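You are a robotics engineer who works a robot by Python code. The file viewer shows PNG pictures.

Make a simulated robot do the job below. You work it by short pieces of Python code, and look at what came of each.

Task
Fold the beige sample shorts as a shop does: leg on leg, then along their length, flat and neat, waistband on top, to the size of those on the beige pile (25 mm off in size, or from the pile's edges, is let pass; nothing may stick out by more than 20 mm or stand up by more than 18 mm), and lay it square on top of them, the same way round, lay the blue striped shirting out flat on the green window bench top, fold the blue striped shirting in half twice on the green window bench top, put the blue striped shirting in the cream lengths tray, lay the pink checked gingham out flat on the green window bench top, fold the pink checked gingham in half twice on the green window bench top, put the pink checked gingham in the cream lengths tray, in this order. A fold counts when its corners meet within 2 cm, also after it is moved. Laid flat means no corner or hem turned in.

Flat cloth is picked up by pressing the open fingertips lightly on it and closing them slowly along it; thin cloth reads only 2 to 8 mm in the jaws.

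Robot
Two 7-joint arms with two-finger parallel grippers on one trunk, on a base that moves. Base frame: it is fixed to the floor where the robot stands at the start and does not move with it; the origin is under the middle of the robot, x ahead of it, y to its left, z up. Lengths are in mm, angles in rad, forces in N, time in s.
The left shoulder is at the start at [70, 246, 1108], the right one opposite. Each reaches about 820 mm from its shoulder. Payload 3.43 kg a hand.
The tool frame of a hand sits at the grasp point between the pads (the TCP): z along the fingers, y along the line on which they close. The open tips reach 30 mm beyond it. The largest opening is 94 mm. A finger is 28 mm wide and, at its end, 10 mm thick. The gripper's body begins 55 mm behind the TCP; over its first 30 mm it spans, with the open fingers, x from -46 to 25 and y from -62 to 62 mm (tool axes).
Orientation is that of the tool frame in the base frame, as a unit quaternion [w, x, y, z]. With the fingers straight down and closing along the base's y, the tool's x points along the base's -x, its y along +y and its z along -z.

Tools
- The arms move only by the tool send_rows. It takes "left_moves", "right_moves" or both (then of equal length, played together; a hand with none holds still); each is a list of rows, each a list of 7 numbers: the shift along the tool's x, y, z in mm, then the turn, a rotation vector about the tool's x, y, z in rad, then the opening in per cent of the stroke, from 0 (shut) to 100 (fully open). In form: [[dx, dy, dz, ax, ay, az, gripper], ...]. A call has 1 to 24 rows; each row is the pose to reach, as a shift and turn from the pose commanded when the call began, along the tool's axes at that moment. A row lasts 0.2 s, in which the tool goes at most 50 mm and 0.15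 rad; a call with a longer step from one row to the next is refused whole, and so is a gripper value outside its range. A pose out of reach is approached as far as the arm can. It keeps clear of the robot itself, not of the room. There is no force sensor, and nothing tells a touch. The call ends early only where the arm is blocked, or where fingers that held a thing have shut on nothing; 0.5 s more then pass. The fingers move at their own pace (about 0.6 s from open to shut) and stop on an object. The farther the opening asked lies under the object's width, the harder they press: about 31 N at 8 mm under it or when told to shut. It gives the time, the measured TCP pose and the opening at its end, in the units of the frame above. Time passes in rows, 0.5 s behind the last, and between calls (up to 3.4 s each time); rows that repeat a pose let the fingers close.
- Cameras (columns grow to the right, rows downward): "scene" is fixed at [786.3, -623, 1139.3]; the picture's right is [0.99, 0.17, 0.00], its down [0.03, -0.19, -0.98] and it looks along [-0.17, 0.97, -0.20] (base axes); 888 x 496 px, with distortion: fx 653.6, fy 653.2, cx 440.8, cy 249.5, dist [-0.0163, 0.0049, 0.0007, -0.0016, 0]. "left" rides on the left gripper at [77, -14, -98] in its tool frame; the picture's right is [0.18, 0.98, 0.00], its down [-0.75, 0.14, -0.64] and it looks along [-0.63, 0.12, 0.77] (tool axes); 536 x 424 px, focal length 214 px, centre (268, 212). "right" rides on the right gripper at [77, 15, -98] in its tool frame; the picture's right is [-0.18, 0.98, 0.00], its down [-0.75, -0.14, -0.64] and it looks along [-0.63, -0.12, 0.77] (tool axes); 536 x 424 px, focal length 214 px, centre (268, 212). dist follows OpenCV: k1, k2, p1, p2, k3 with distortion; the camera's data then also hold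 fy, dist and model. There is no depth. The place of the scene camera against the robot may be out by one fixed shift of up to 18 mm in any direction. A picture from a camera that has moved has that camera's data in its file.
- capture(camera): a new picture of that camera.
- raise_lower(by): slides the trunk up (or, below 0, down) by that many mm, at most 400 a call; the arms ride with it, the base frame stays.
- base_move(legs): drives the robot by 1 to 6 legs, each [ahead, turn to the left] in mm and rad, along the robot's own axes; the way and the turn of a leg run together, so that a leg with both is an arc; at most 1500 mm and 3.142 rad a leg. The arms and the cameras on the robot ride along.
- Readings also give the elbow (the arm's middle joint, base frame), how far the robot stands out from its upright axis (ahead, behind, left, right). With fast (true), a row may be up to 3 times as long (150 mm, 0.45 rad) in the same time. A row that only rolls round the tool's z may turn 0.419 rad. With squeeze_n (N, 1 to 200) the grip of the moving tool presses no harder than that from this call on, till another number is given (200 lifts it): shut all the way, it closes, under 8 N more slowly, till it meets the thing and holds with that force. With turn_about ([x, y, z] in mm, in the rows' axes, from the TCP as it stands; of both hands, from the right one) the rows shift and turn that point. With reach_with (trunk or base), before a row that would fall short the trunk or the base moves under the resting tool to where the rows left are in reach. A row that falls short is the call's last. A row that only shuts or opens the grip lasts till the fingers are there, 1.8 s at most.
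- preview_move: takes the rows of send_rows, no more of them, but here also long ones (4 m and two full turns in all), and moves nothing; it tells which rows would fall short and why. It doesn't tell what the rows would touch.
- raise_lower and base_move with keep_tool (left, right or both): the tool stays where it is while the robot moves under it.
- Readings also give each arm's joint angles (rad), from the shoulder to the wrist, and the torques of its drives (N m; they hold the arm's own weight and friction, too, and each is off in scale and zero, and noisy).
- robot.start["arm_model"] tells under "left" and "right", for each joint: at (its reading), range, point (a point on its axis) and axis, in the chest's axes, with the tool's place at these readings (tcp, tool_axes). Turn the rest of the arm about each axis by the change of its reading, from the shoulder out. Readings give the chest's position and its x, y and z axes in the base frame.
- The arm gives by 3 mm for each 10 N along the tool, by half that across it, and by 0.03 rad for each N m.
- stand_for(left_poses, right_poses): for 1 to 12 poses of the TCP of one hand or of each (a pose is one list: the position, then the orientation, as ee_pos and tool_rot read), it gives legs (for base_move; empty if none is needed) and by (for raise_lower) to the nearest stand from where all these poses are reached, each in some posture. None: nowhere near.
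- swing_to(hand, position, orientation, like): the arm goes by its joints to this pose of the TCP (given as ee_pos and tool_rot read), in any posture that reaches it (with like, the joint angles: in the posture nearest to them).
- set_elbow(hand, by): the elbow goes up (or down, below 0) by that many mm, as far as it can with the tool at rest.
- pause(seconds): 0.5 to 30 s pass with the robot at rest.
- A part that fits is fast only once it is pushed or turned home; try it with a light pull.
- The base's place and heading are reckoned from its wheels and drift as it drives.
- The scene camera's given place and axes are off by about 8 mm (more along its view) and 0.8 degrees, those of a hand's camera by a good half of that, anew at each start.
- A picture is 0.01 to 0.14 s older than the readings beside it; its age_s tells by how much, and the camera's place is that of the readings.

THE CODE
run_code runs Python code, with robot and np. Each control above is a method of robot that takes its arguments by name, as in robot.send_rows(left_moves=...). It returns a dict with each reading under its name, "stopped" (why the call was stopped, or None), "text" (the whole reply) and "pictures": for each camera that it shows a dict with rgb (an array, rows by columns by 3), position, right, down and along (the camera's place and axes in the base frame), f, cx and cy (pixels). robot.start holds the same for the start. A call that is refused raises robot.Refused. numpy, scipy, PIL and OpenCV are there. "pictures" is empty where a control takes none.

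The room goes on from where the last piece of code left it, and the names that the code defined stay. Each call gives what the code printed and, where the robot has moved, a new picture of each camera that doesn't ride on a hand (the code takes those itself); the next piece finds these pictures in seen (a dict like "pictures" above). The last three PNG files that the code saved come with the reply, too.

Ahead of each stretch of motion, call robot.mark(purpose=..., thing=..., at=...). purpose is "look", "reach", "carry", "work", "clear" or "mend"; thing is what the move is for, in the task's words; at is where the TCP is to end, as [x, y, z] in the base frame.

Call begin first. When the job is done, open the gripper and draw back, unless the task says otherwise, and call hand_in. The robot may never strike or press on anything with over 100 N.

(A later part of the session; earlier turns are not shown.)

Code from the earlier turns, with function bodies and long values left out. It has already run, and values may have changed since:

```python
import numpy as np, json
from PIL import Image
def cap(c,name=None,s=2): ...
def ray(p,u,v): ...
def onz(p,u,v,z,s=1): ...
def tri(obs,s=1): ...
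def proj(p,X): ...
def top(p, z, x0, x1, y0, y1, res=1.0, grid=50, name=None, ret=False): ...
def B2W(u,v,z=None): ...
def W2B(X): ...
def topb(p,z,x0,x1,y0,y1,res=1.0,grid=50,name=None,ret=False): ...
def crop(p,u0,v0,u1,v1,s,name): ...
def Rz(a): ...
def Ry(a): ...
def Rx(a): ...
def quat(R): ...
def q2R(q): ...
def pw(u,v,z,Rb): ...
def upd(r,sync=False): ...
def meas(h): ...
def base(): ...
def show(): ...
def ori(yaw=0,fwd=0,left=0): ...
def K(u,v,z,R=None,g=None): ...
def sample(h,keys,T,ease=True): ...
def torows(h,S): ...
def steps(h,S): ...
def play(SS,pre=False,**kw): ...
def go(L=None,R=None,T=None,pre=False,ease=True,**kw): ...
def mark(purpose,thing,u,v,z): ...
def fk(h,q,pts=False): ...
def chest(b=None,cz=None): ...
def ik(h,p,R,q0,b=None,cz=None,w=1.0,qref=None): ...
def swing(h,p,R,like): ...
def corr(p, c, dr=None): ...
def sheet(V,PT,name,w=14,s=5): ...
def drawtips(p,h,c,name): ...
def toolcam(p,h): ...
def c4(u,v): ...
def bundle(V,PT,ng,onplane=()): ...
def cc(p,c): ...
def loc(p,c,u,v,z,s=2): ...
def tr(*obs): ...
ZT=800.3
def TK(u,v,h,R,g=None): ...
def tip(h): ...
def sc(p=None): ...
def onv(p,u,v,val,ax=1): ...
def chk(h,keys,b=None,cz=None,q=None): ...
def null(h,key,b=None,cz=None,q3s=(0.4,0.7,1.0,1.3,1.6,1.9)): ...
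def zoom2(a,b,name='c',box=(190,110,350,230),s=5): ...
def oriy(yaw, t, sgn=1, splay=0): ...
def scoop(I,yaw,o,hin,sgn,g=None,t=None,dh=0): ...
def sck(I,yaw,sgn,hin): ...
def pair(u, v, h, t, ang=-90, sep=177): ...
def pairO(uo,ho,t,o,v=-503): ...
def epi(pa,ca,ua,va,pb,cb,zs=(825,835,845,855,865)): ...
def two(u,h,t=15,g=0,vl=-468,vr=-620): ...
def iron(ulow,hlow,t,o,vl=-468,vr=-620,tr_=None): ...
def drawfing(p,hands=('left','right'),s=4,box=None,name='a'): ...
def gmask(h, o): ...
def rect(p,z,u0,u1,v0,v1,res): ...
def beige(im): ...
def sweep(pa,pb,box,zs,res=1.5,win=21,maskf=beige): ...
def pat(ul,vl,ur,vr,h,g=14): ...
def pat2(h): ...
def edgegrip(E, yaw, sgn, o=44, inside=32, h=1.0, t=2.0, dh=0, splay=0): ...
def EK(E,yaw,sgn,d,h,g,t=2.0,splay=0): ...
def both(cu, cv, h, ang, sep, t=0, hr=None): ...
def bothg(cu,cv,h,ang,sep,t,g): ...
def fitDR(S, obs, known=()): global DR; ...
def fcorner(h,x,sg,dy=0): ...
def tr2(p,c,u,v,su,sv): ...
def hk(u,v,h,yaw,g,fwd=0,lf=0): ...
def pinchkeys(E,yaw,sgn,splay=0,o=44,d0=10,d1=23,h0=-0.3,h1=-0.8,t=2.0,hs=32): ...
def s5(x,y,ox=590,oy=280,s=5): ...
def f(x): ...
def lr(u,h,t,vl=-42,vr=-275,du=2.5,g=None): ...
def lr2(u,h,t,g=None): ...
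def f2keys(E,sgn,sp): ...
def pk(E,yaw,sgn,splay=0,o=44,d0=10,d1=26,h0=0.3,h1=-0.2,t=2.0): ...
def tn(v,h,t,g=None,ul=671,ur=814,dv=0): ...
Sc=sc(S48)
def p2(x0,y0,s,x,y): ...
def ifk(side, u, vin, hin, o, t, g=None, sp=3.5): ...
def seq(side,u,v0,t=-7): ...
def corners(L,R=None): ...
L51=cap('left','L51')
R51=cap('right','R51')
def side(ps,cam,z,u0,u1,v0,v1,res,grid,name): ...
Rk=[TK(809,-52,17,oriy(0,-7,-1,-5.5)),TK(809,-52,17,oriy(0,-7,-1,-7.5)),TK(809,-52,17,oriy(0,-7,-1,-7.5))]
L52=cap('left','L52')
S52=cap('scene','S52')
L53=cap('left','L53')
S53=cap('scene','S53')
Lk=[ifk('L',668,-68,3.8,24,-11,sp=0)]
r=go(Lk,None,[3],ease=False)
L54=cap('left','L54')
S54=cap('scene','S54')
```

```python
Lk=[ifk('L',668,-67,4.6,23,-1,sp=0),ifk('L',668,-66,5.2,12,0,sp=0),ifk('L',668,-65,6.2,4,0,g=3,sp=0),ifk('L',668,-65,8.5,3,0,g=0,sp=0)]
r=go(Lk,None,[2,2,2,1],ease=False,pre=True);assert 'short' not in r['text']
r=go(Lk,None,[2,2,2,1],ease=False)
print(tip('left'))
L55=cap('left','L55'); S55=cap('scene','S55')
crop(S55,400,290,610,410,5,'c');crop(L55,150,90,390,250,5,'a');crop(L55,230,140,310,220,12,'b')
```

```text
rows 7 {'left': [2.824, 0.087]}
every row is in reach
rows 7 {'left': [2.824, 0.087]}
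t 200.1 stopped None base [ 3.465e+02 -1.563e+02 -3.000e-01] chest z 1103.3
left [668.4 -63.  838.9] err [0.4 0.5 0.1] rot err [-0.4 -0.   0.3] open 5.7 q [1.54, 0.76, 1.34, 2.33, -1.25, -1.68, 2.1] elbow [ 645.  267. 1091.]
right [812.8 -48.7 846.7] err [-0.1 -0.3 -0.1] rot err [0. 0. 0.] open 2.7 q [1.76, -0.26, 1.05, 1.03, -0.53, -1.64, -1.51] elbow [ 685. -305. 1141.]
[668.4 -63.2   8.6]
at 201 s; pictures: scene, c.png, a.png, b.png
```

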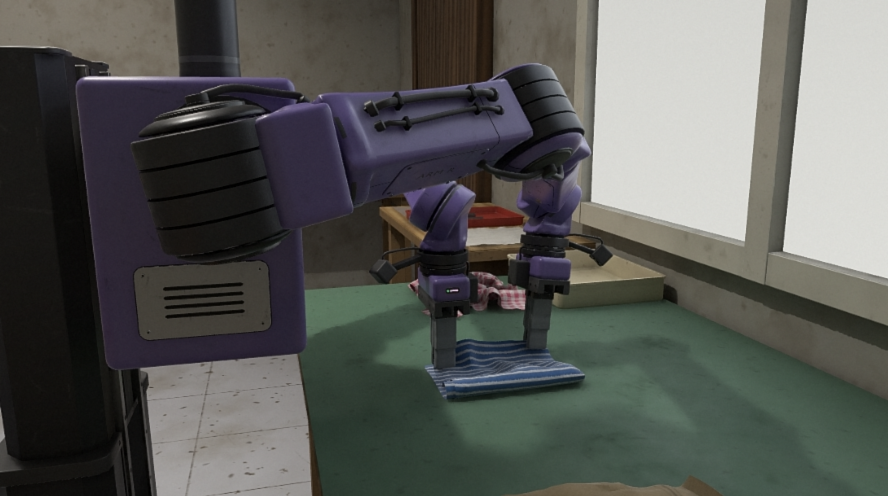

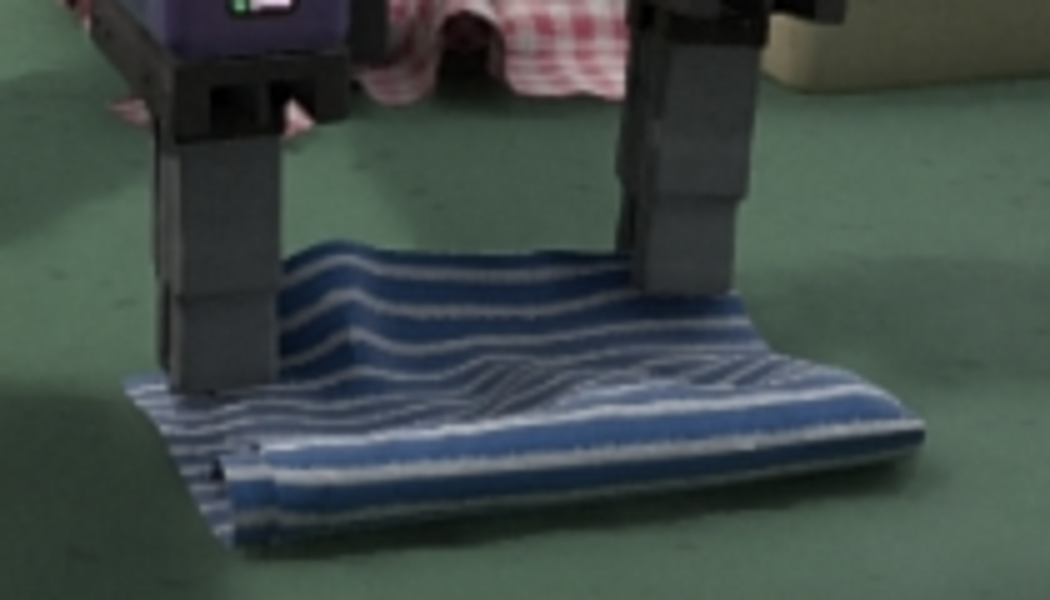

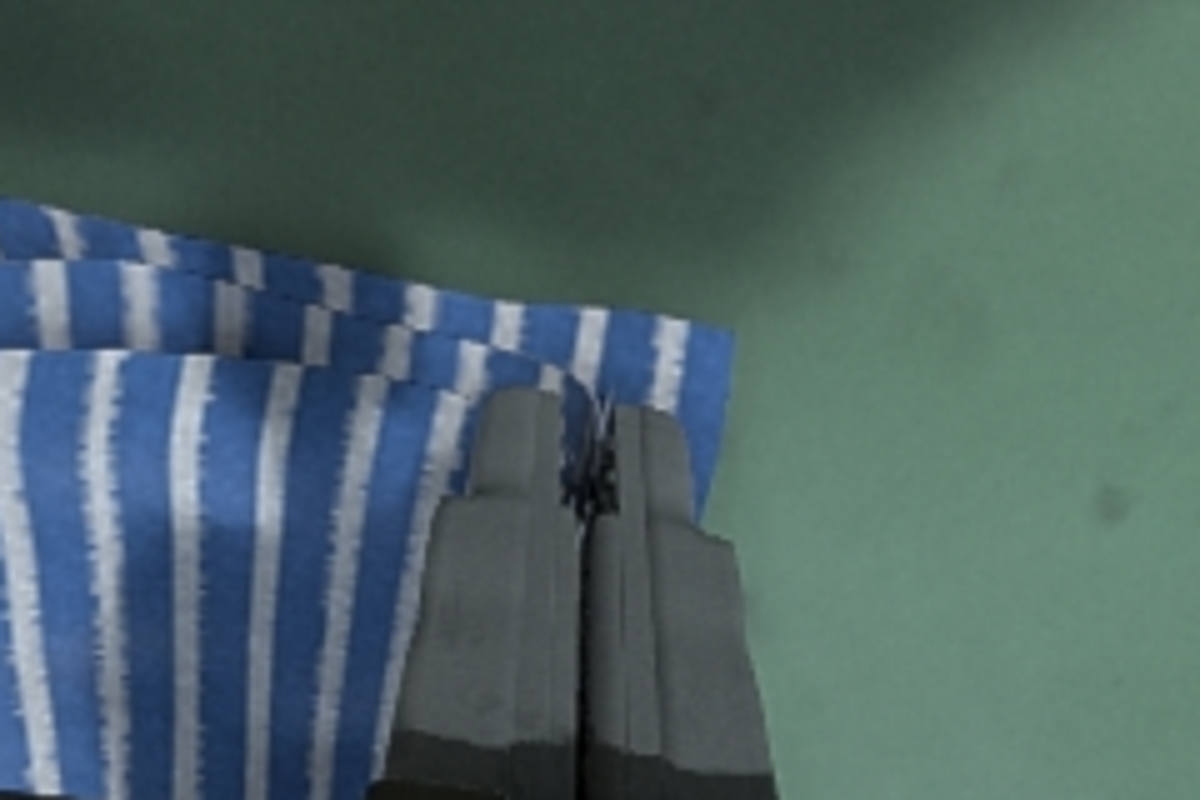

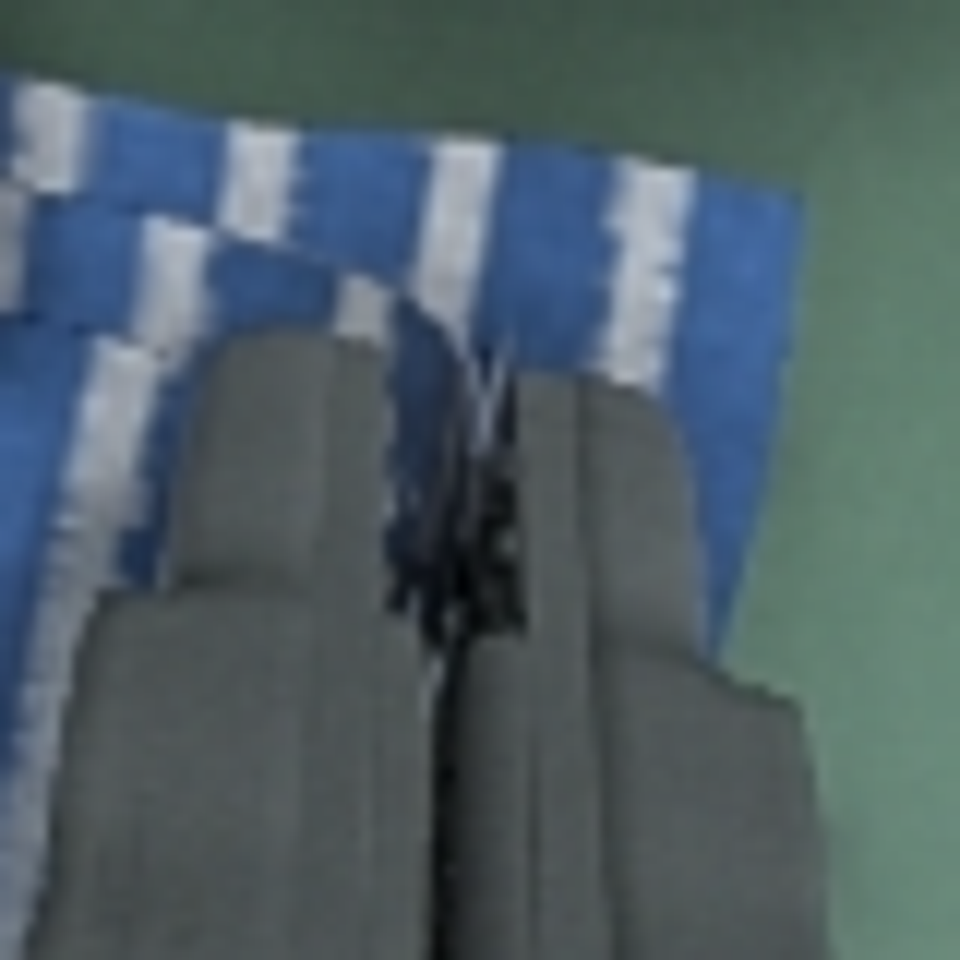

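```python
R55=cap('right','R55')
def tn2(vl,hl,vr,hr,t,ul=666,ur=809,g=None,sl=3.5,sr=-4): return TK(ul,vl,hl,oriy(0,t,1,sl),g),TK(ur,vr,hr,oriy(0,t,-1,sr),g)
k=[tn2(-76,32,-62,38,-9,sl=2,sr=-6),tn2(-108,58,-92,66,-18,ul=664,ur=808)]
r=go([a for a,b in k],[b for a,b in k],[2,4],pre=True);print(r['text'][:200]);assert 'short' not in r['text']
mark('mend','blue striped shirting',664,-100,ZT+86)
r=go([a for a,b in k],[b for a,b in k],[2,4])
L56=cap('left','L56'); R56=cap('right','R56'); S56=cap('scene','S56')
crop(S56,400,290,610,410,5,'c');crop(L56,150,80,390,260,5,'a');crop(R56,170,80,410,260,5,'b')
```

```text
rows 6 {'left': [12.838, 0.082], 'right': [12.135, 0.049]}
every row is in reach
every row is in reach
rows 6 {'left': [12.838, 0.082], 'right': [12.135, 0.049]}
t 207.3 stopped None base [ 3.465e+02 -1.563e+02 -3.000e-01] chest z 1104.3
left [662.3 -99.1 886.6] err [ 0.1 -0.4 -0.2] rot err [-0.2  0.   0.3] open 5.7 q [1.5, 0.89, 1.49, 2.45, -1.36, -1.43, 2.01] elbow [ 621.  294. 1088.]
right [810.6 -82.7 895. ] err [0.6 0.  0.2] rot err [-0.1  0.1 -0.2] open 2.7 q [1.92, -0.27, 1.01, 1.12, -0.42, -1.82, -1.39] elbow [ 675. -305. 1184.]
at 209 s; pictures: scene, c.png, a.png, b.png
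```

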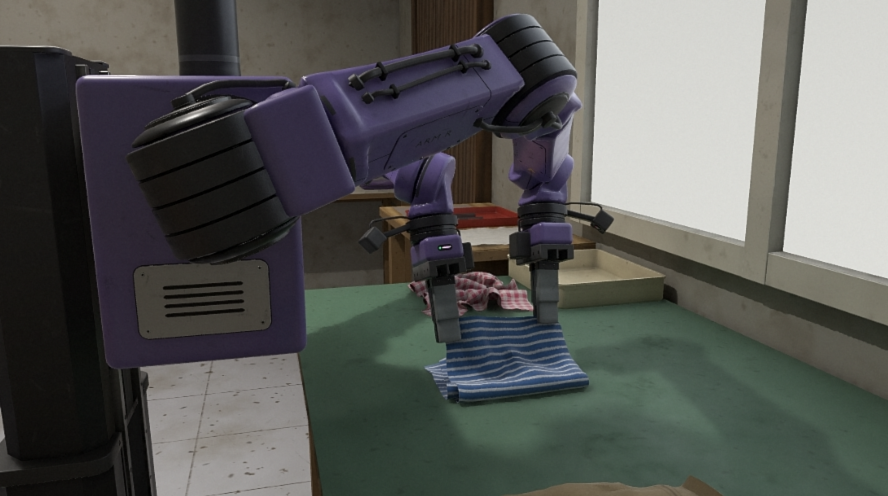

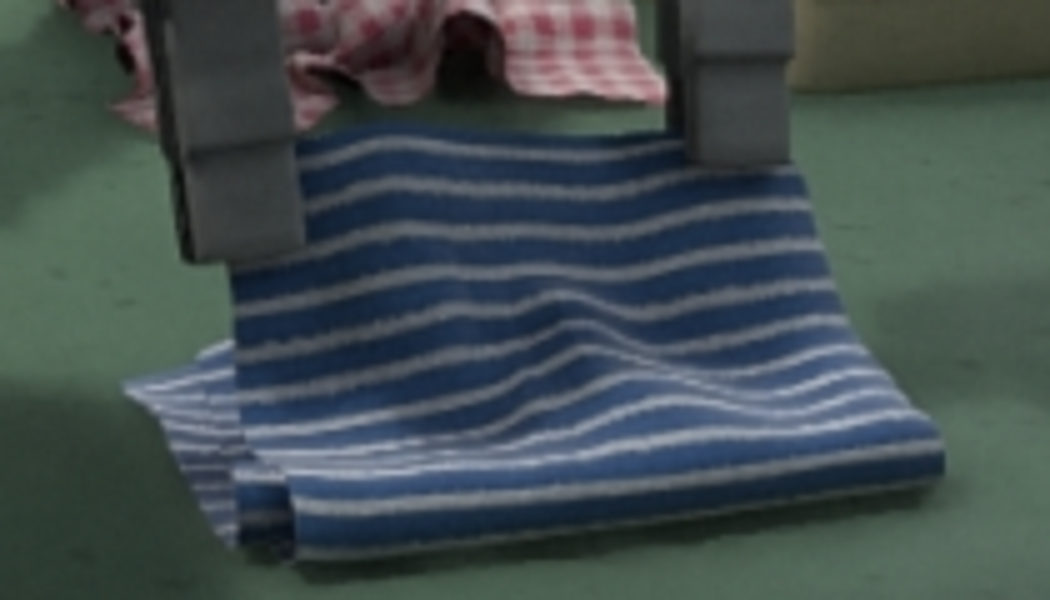

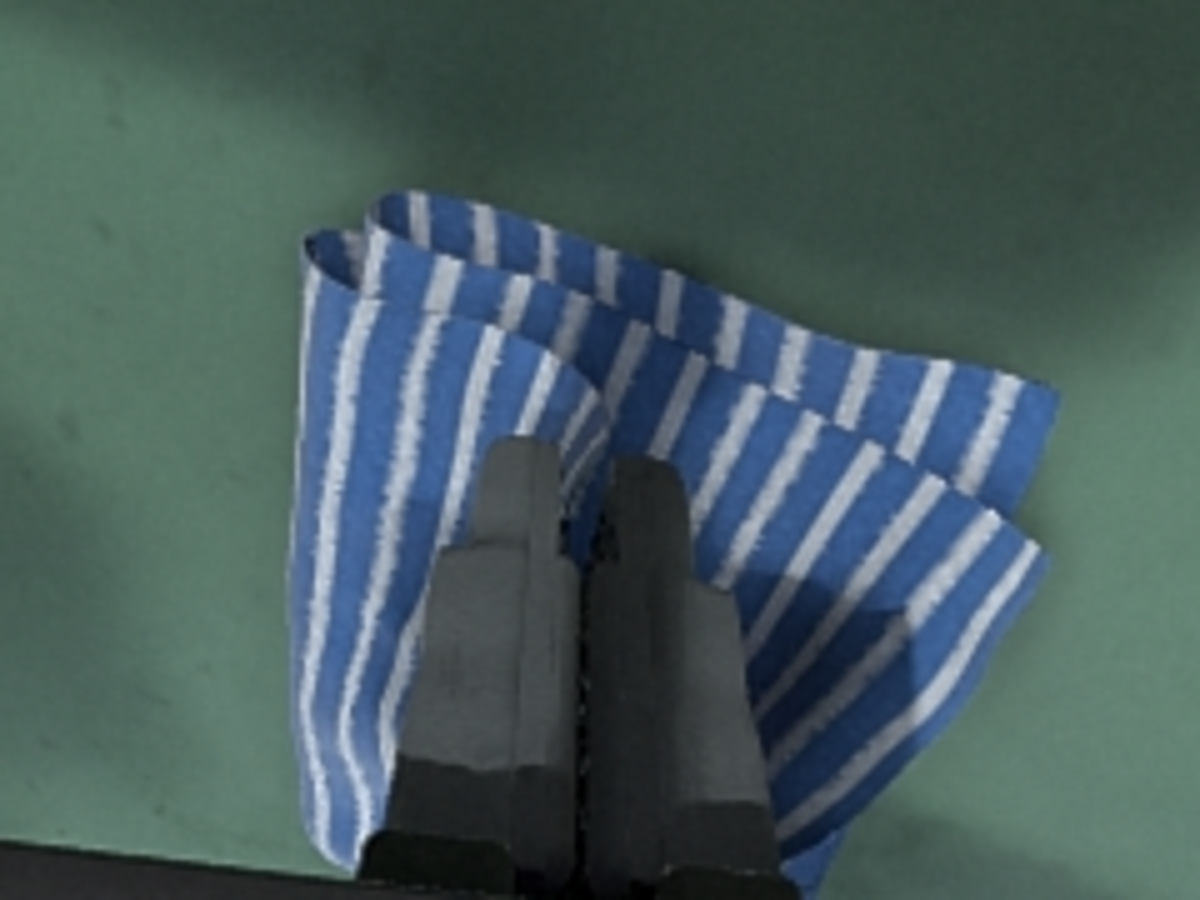

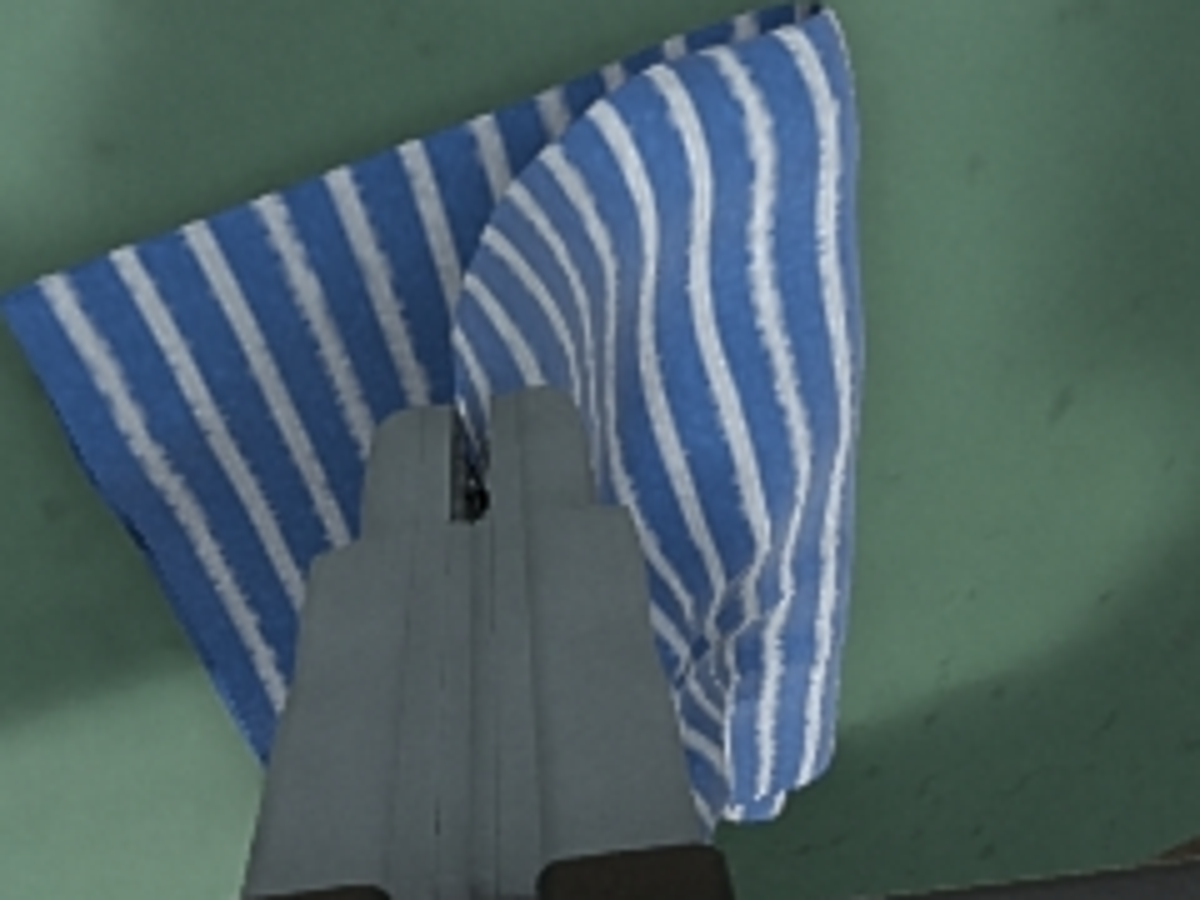

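```python
qa=p2(150,80,5,1047,555);qb=p2(150,80,5,1060,392)
print('A',[loc(L56,'left',*qa,ZT+h).tolist() for h in(4,8,12,18)],'B',[loc(L56,'left',*qb,ZT+h).tolist() for h in (3,8)])
print('B tri',tr2(L56,'left',*qb,400+122/5-.5,290+384/5-.5))
print('A tri',tr2(L56,'left',*qa,400+205/5-.5,290+350/5-.5))
side((L51,L55,L56),'left',ZT+5,630,720,-190,-10,0.16,10,'a')
side((R51,R55,R56),'right',ZT+5,780,850,-190,-10,0.16,10,'b')
Image.open('a.png').save('d.png');crop(S56,415,335,465,405,14,'c')
```

```text
A [[672.5, -34.8, 804.3], [670.2, -35.9, 808.3], [667.9, -36.9, 812.3], [664.5, -38.6, 818.3]] B [[644.2, -46.5, 803.3], [642.1, -47.5, 808.3]]
B tri (array([642.5, -46.5, 803.1]), [1.6, 1.6])
A tri (array([669.4, -35.6, 806.7]), [1.4, 1.4])
at 209 s; pictures: b.png, d.png, c.png
```

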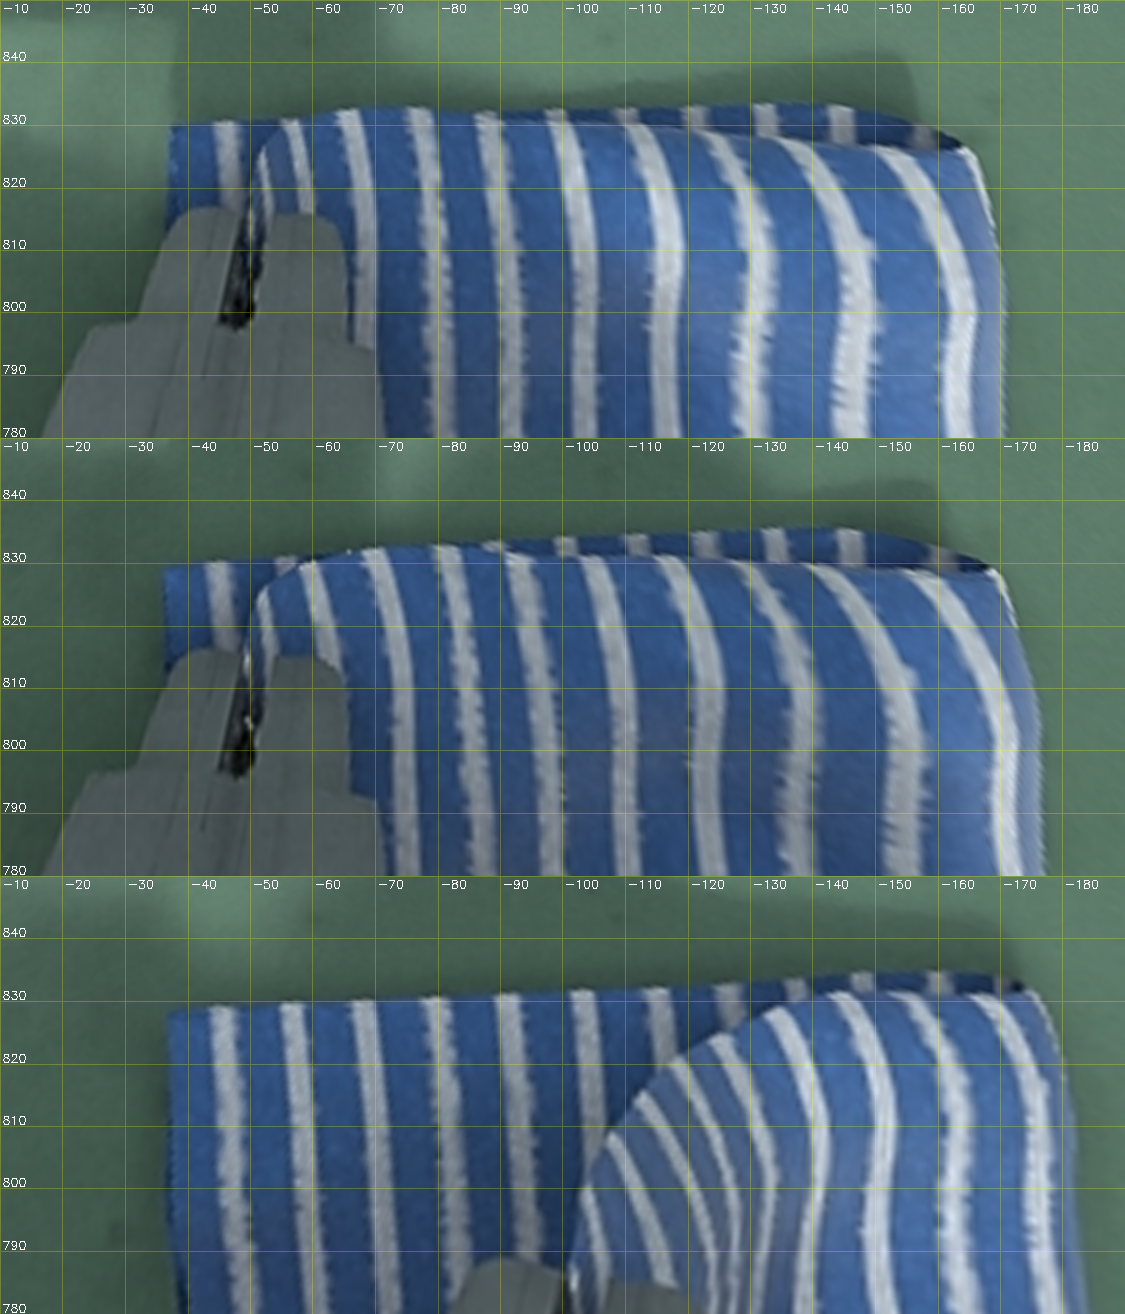

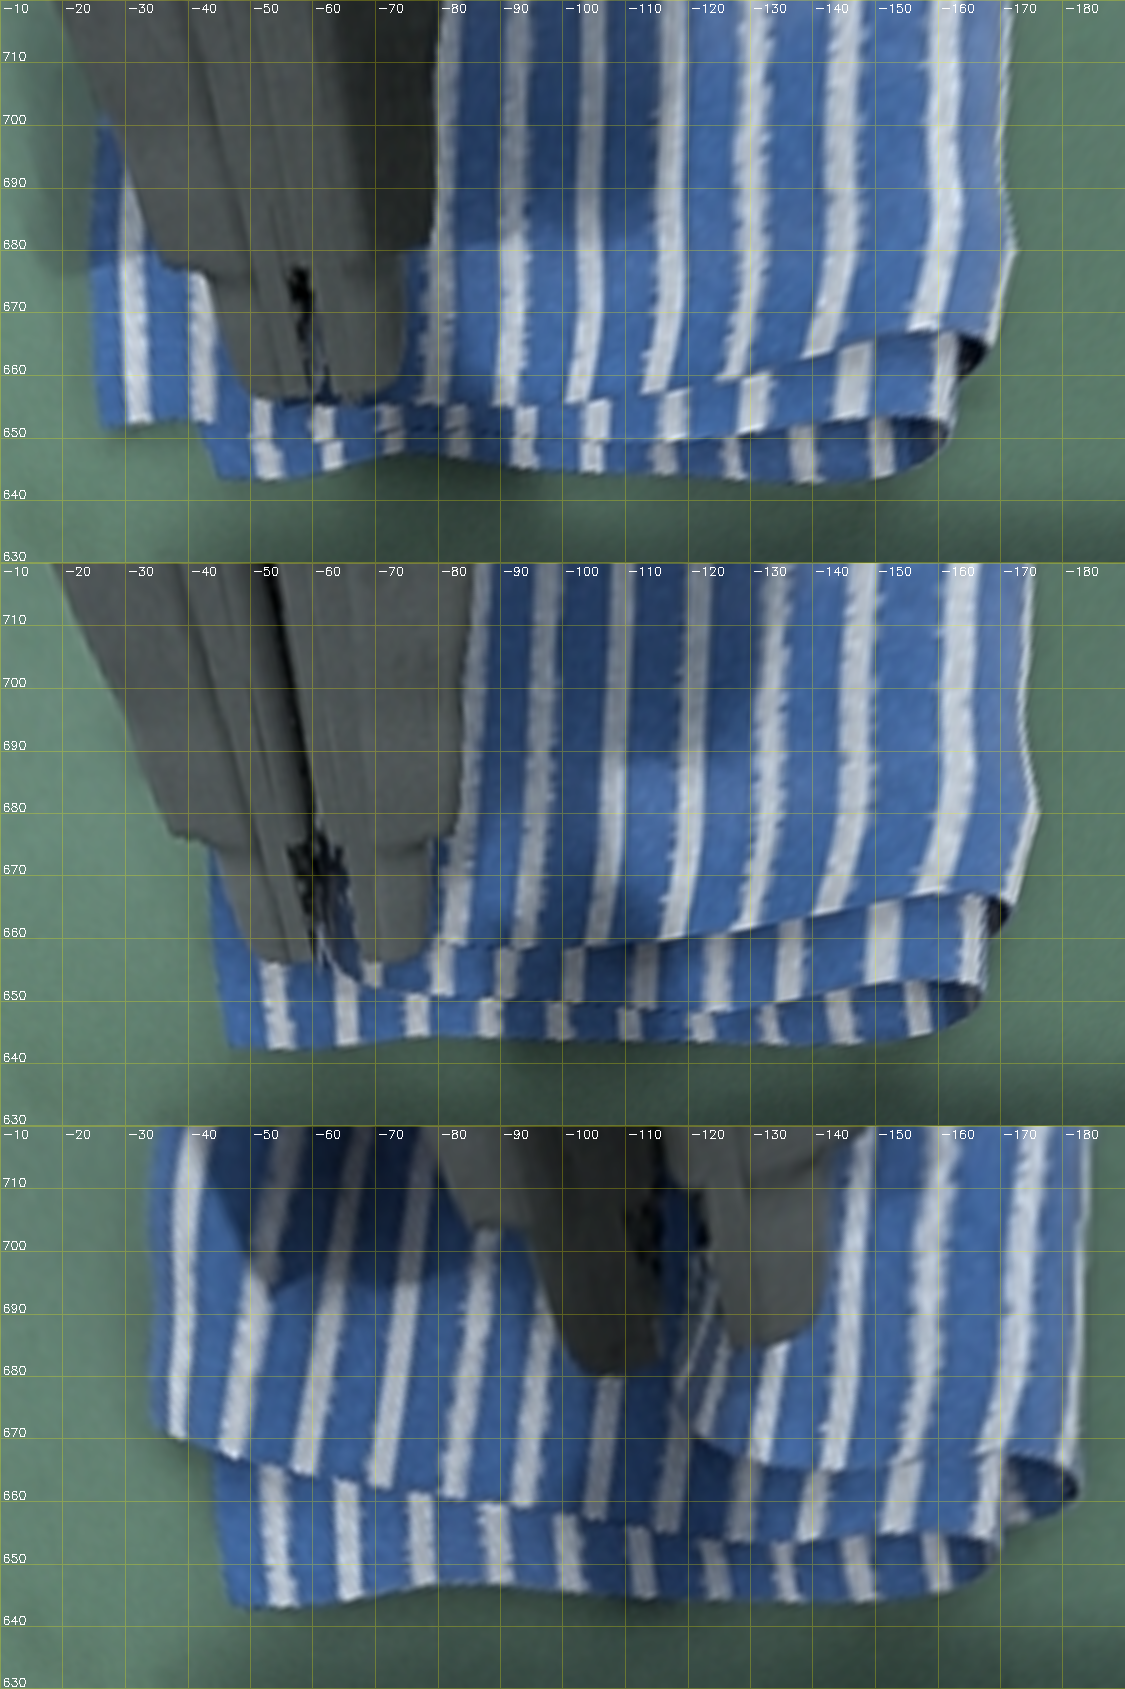

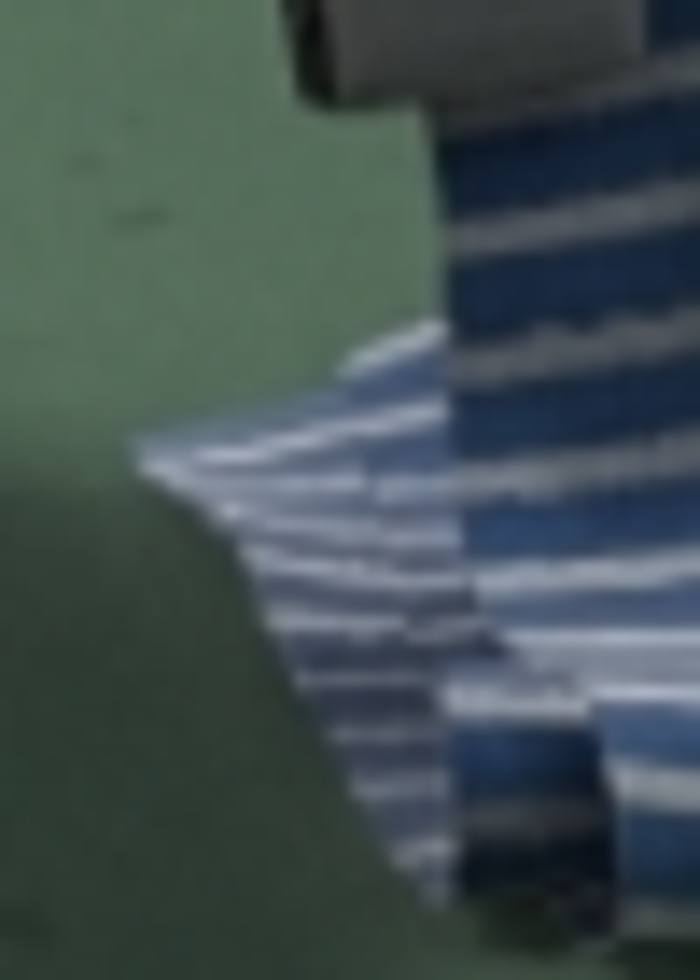

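```python
def LK(u,v,h,t,g=None,sp=0,yaw=0): return TK(u,v,h,oriy(yaw,t,1,sp),g)
Lk=[LK(670,-90,42,-28,sp=3),LK(678,-73,24,-40,sp=3),LK(679,-66,28,-43,g=18,sp=3),LK(682,-35,44,-48,g=34,sp=3),LK(686,-5,46,-50,g=44,sp=3)]
T=[2,2,2,2,2]
r=go(Lk,None,T,pre=True);print(r['text'][:600]);chk('left',Lk)
```

```text
rows 10 {'left': [19.994, 0.118]}
every row is in reach
every row is in reach
left [668. -76. 869.] q [ 1.37  1.11  1.49  2.48 -1.47 -1.17  1.71] err 0.0 elbow [ 570.  335. 1072.]
left [676. -54. 847.] q [ 1.24  1.3   1.47  2.44 -1.43 -0.84  1.27] err 0.0 elbow [ 518.  360. 1068.]
left [677. -46. 850.] q [ 1.23  1.35  1.48  2.43 -1.35 -0.79  1.13] err 0.0 elbow [ 504.  366. 1071.]
left [680. -13. 864.] q [ 1.22  1.5   1.5   2.42 -1.04 -0.77  0.79] err 0.0 elbow [ 465.  376. 1086.]
left [684.  18. 866.] q [ 1.22  1.59  1.5   2.37 -0.84 -0.82  0.58] err 0.0 elbow [ 441.  380. 1094.]
at 210 s; pictures: scene
```

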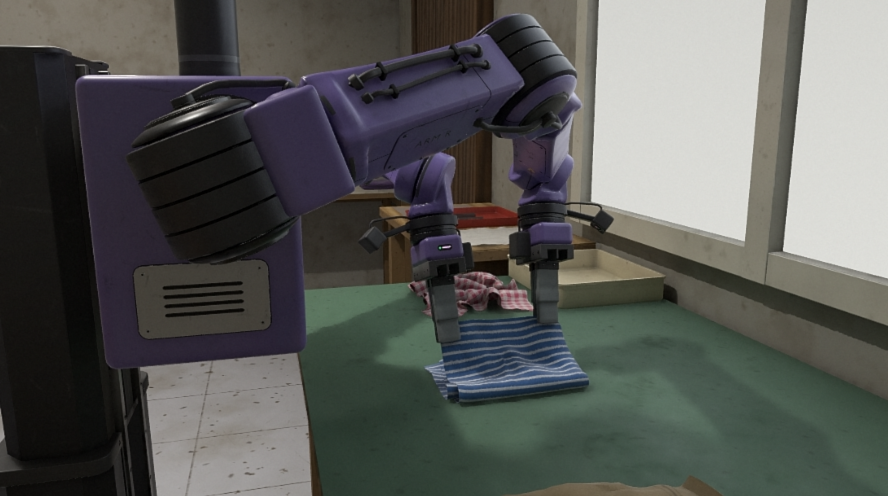

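```python
mark('mend','blue striped shirting',684,18,ZT+66)
r=go(Lk,None,T)
L57=cap('left','L57'); R57=cap('right','R57'); S57=cap('scene','S57')
crop(S57,400,290,610,410,5,'c');crop(L57,130,80,390,280,4,'a');crop(R57,170,80,410,280,4,'b')
```

```text
rows 10 {'left': [19.994, 0.118]}
t 212.2 stopped None base [ 3.465e+02 -1.563e+02 -3.000e-01] chest z 1104.3
left [684.1  18.6 865.9] err [-0.4  0.7  0.3] rot err [ 0.1 -0.2  0.3] open 43.5 q [1.22, 1.59, 1.5, 2.37, -0.84, -0.82, 0.58] elbow [ 438.  379. 1094.]
right [809.7 -82.3 894.8] err [-0.4  0.4  0. ] rot err [-0.1  0.1 -0.2] open 2.7 q [1.92, -0.27, 1.01, 1.12, -0.42, -1.82, -1.38] elbow [ 675. -305. 1184.]
at 212 s; pictures: scene, c.png, a.png, b.png
```

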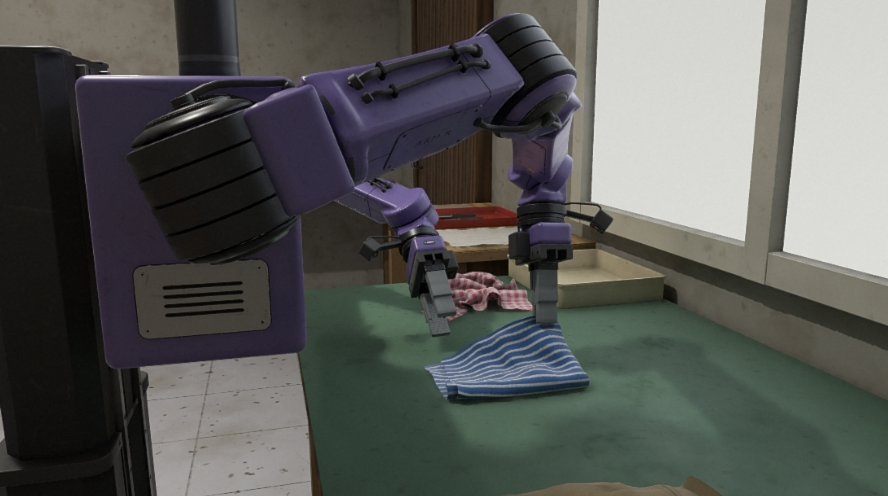

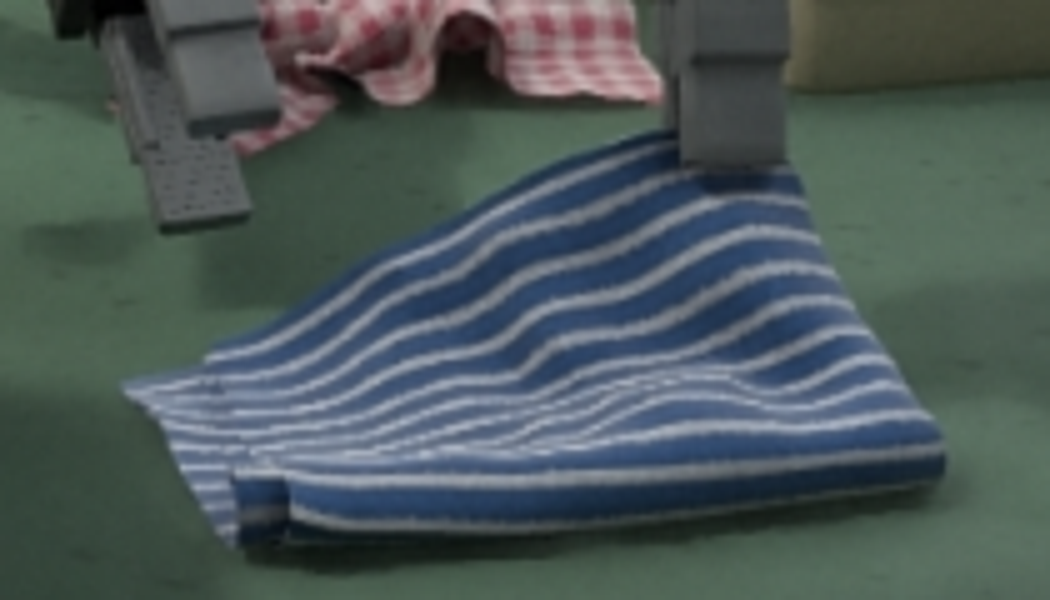

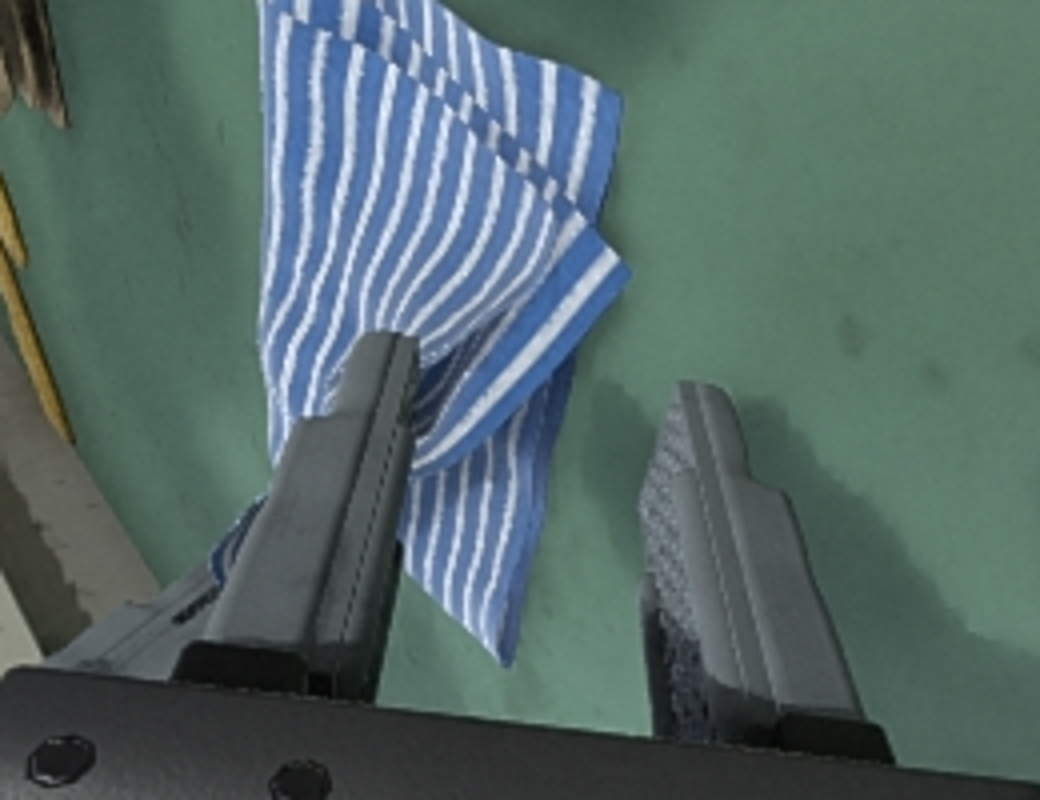

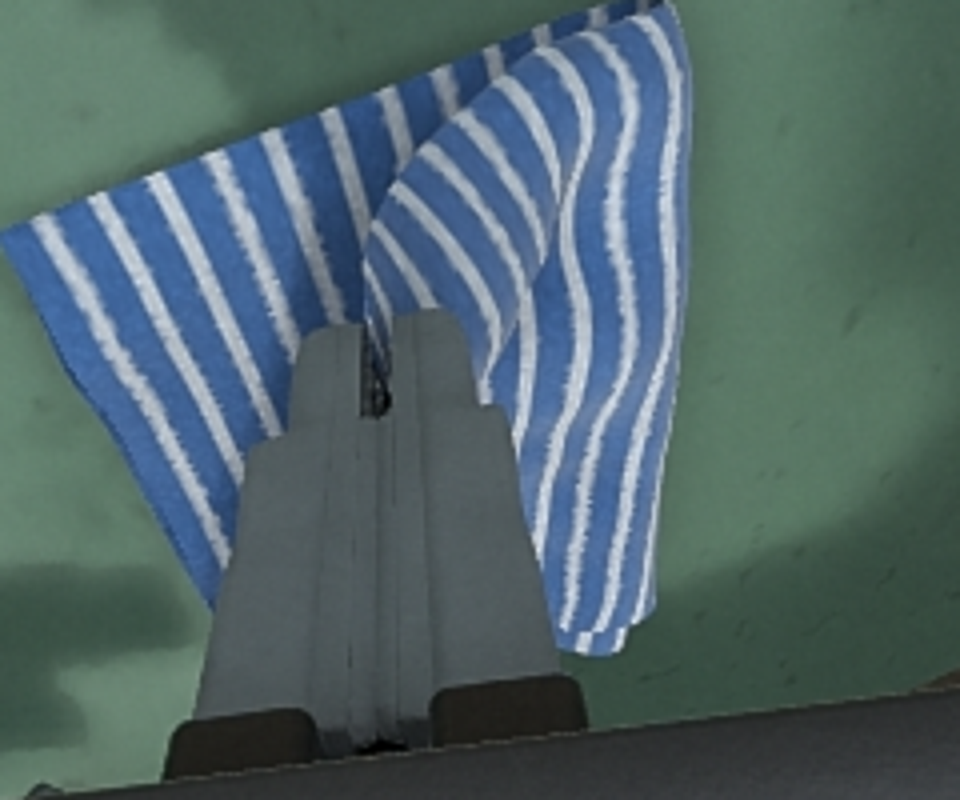

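```python
qa2=p2(130,80,4,631,272);qb2=p2(130,80,4,622,97)
print('A',tr((L56,'left',*qa),(L57,'left',*qa2)),'B',tr((L56,'left',*qb),(L57,'left',*qb2)))
def ray(p,cam,q):
    a=loc(p,cam,*q,ZT);b=loc(p,cam,*q,ZT+100);return a,(b-a)/100
def curve3(pa,ca,qsa,pb,cb,qsb):
    # for each point of curve a find the height at which it meets polyline b
    out=[]
    for q in qsa:
        a,d=ray(pa,ca,q);best=None
        for h in np.arange(0,90,.5):
            X=a+d*h
            P=np.array([loc(pb,cb,*qq,ZT+h)[:2] for qq in qsb])
            for i in range(len(P)-1):
                e=P[i+1]-P[i];s=np.clip((X[:2]-P[i])@e/(e@e),0,1);dd=np.linalg.norm(P[i]+s*e-X[:2])
                if best is None or dd<best[0]: best=(dd,X[0],X[1],h)
        out.append(np.round(best,1))
    return np.array(out)
hem56=[p2(150,80,5,*q) for q in[(1047,555),(1015,610),(980,665),(940,715),(900,755),(860,800),(820,838),(785,862)]]
hem57=[p2(130,80,4,*q) for q in[(631,272),(600,315),(570,352),(540,385),(505,418),(470,450),(440,468),(412,478)]]
print(curve3(L56,'left',hem56,L57,'left',hem57))
crop(L57,215,100,305,210,10,'a')
```

```text
A (array([677.3, -33. , 798.5]), [1.4, 1.4]) B (array([645.8, -45.9, 800.6]), [0.5, 0.5])
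Traceback (most recent call last):
  File "code110", line 4, in ray
    a=loc(p,cam,*q,ZT);b=loc(p,cam,*q,ZT+100);return a,(b-a)/100
  File "code15", line 2, in loc
    def loc(p,c,u,v,z,s=2): return W2B(onz(cc(p,c),u,v,z,s)).round(1)
                                       ~~~^^^^^^^^^^^^^^^^^
  File "code2", line 12, in onz
    o,d=ray(p,(u+.5)/s-.5 if s!=1 else u,(v+.5)/s-.5 if s!=1 else v); return o+d*(z-o[2])/d[2]
        ~~~^^^^^^^^^^^^^^^^^^^^^^^^^^^^^^^^^^^^^^^^^^^^^^^^^^^^^^^^^
  File "code110", line 4, in ray
    a=loc(p,cam,*q,ZT);b=loc(p,cam,*q,ZT+100);return a,(b-a)/100
TypeError: Value after * must be an iterable, not float
at 212 s; pictures: none, as the robot has not moved
```

```python
import linecache,ast
ray3=ray
for i in range(1,112):
    src=''.join(linecache.getlines('code%d'%i))
    if 'def ray(' in src and i<110:
        t=ast.parse(src)
        for n in t.body:
            if isinstance(n,ast.FunctionDef) and n.name=='ray':
                s=ast.get_source_segment(src,n);print(i,s);exec(s,globals())
    for nm in ('side','seq','corners','p2','LK','A','B','C','D'):
        if ('def %s('%nm) in src and i<95: print('clash',nm,i)
def curve3(pa,ca,qsa,pb,cb,qsb):
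    out=[]
    PP={h:np.array([loc(pb,cb,*qq,ZT+h)[:2] for qq in qsb]) for h in np.arange(0,90,.5)}
    for q in qsa:
        a,d=ray3(pa,ca,q);best=None
        for h,P in PP.items():
            X=a+d*h
            for i in range(len(P)-1):
                e=P[i+1]-P[i];s=np.clip((X[:2]-P[i])@e/(e@e),0,1);dd=np.linalg.norm(P[i]+s*e-X[:2])
                if best is None or dd<best[0]: best=(dd,X[0],X[1],h)
        out.append(np.round(best,1))
    return np.array(out)
print(loc(L56,'left',*qa,ZT+8))
print(curve3(L56,'left',hem56,L57,'left',hem57))
print('A',[loc(L57,'left',*qa2,ZT+h).tolist() for h in(0,4,8,12)])
crop(L57,215,100,305,210,10,'a')
```

```text
2 def ray(p,u,v):
    if 'dist' in p:
        K=np.array([[p['f'],0,p['cx']],[0,p['fy'],p['cy']],[0,0,1]])
        x,y=cv2.undistortPoints(np.array([[[u,v]]],float),K,np.array(p['dist'],float))[0,0]
    else:
        x=(u-p['cx'])/p['f'];y=(v-p['cy'])/p['f']
    d=np.array(p['along'])+x*np.array(p['right'])+y*np.array(p['down'])
    return np.array(p['position'],float),d/np.linalg.norm(d)
clash p2 93
[670.2 -35.9 808.3]
[[ 3.600e+00  6.747e+02 -3.370e+01  0.000e+00]
 [ 0.000e+00  6.865e+02 -3.420e+01  2.500e+00]
 [ 2.000e-01  6.973e+02 -3.580e+01  8.000e+00]
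 [ 0.000e+00  7.078e+02 -3.880e+01  1.350e+01]
 [ 2.000e-01  7.178e+02 -4.260e+01  1.750e+01]
 [ 1.000e-01  7.276e+02 -4.630e+01  2.350e+01]
 [ 3.000e-01  7.364e+02 -5.070e+01  2.900e+01]
 [ 2.000e-01  7.416e+02 -5.560e+01  3.400e+01]]
A [[677.9, -32.1, 800.3], [675.4, -28.7, 804.3], [673.0, -25.4, 808.3], [670.5, -22.1, 812.3]]
at 212 s; pictures: a.png
```

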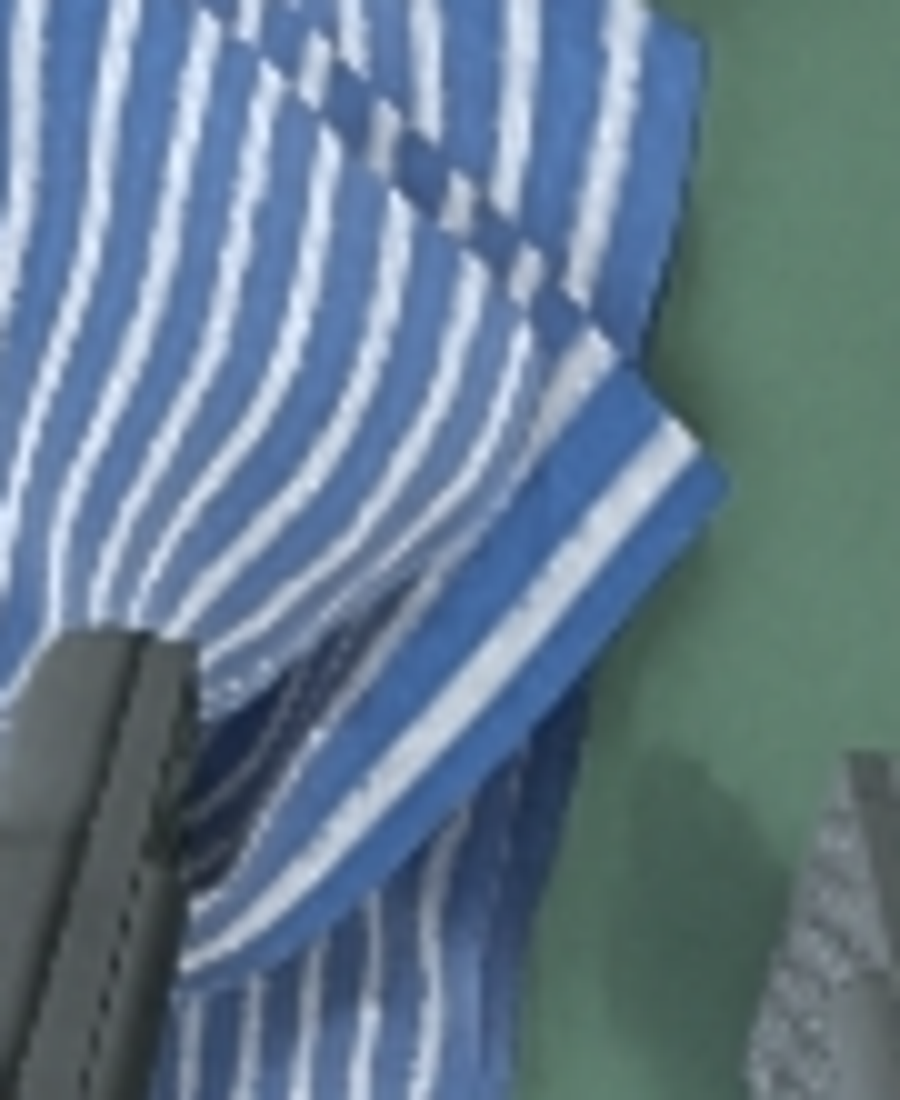

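```python
def curve3g(ca,qa_,cb,qb_):
    # ca,cb calibrated cams; pixel lists at 2x
    out=[];hs=np.arange(0,110,.5)
    PP={h:np.array([W2B(onz(cb,*qq,ZT+h,2))[:2] for qq in qb_]) for h in hs}
    for q in qa_:
        best=None
        for h,P in PP.items():
            X=W2B(onz(ca,*q,ZT+h,2))
            for i in range(len(P)-1):
                e=P[i+1]-P[i];s=np.clip((X[:2]-P[i])@e/(e@e),0,1);dd=np.linalg.norm(P[i]+s*e-X[:2])
                if best is None or dd<best[0]: best=(dd,X[0],X[1],h)
        out.append(np.round(best,1).tolist())
    return out
h4s=[p2(400,290,5,*q) for q in[(205,352),(270,325),(340,275),(410,238),(480,200),(560,160),(620,140),(675,128)]]
h4l=[p2(215,100,10,*q) for q in[(545,345),(520,440),(470,520),(420,575),(300,660),(200,725)]]
for x in curve3g(cc(L57,'left'),h4l,Sc,h4s): print(x)
s2a=[p2(150,80,5,*q) for q in[(992,518),(940,578),(890,640),(830,710),(770,775)]]
s2b=[p2(215,100,10,*q) for q in[(600,340),(520,460),(430,580),(320,740),(240,860),(195,910)]]
print('2nd stripe');[print(x) for x in curve3g(cc(L56,'left'),s2a,cc(L57,'left'),s2b)]
def LP(u,v,h,o,t,g=None,sp=0,yaw=0):
    R=oriy(yaw,t,1,sp);y=Rz(yaw)@Rx(t)@np.array([0,1.,0]);m=np.array([u,v,h])-o/2*y
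    return TK(*m,R,o if g is None else g)
Lk=[LP(725,-15,18,66,-66,sp=5),LP(740,-45,13.5,66,-70,sp=6),LP(740,-76,13.5,66,-70,sp=6),LP(722,-80,28,60,-66,sp=5),LP(694,-86,46,40,-60,sp=3)]
Rk=[TK(808,-92,66,oriy(0,t,-1,-4)) for t in(-5,3,3,3,-5)]
r=go(Lk,Rk,[3,2,2,2,3],pre=True);print(r['text'][:600]);chk('left',Lk)
```

```text
[0.7, 670.7, -46.6, 11.0]
[0.6, 678.8, -45.8, 12.5]
[0.0, 686.4, -46.6, 16.0]
[0.2, 691.6, -47.5, 20.0]
[0.2, 701.4, -52.4, 28.5]
[0.3, 709.7, -57.3, 35.5]
2nd stripe
[2.2, 668.9, -46.6, 4.5]
[0.1, 682.6, -50.1, 7.0]
[0.1, 696.1, -53.8, 12.0]
[0.3, 713.6, -58.7, 17.0]
[0.2, 732.2, -64.4, 21.5]
rows 12 {'left': [17.922, 0.112], 'right': [2.624, 0.088]}
every row is in reach
every row is in reach
left [722.  -1. 861.] q [ 1.08  1.45  1.54  2.18 -0.36 -0.71  0.06] err 0.0 elbow [ 474.  373. 1074.]
left [737. -28. 855.] q [ 1.03  1.35  1.56  2.13 -0.29 -0.64 -0.05] err 0.0 elbow [ 499.  365. 1056.]
left [737. -59. 855.] q [ 1.05  1.27  1.53  2.14 -0.37 -0.54  0.  ] err 0.0 elbow [ 518.  357. 1047.]
left [719. -65. 868.] q [ 1.17  1.3   1.45  2.24 -0.59 -0.51  0.23] err 0.0 elbow [ 514.  361. 1061.]
left [692. -70. 879.] q [ 1.3   1.34  1.38  2.36 -0.89 -0.54  0.59] err 0.0 elbow [ 509.  364. 1073.]
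at 212 s; pictures: scene
```

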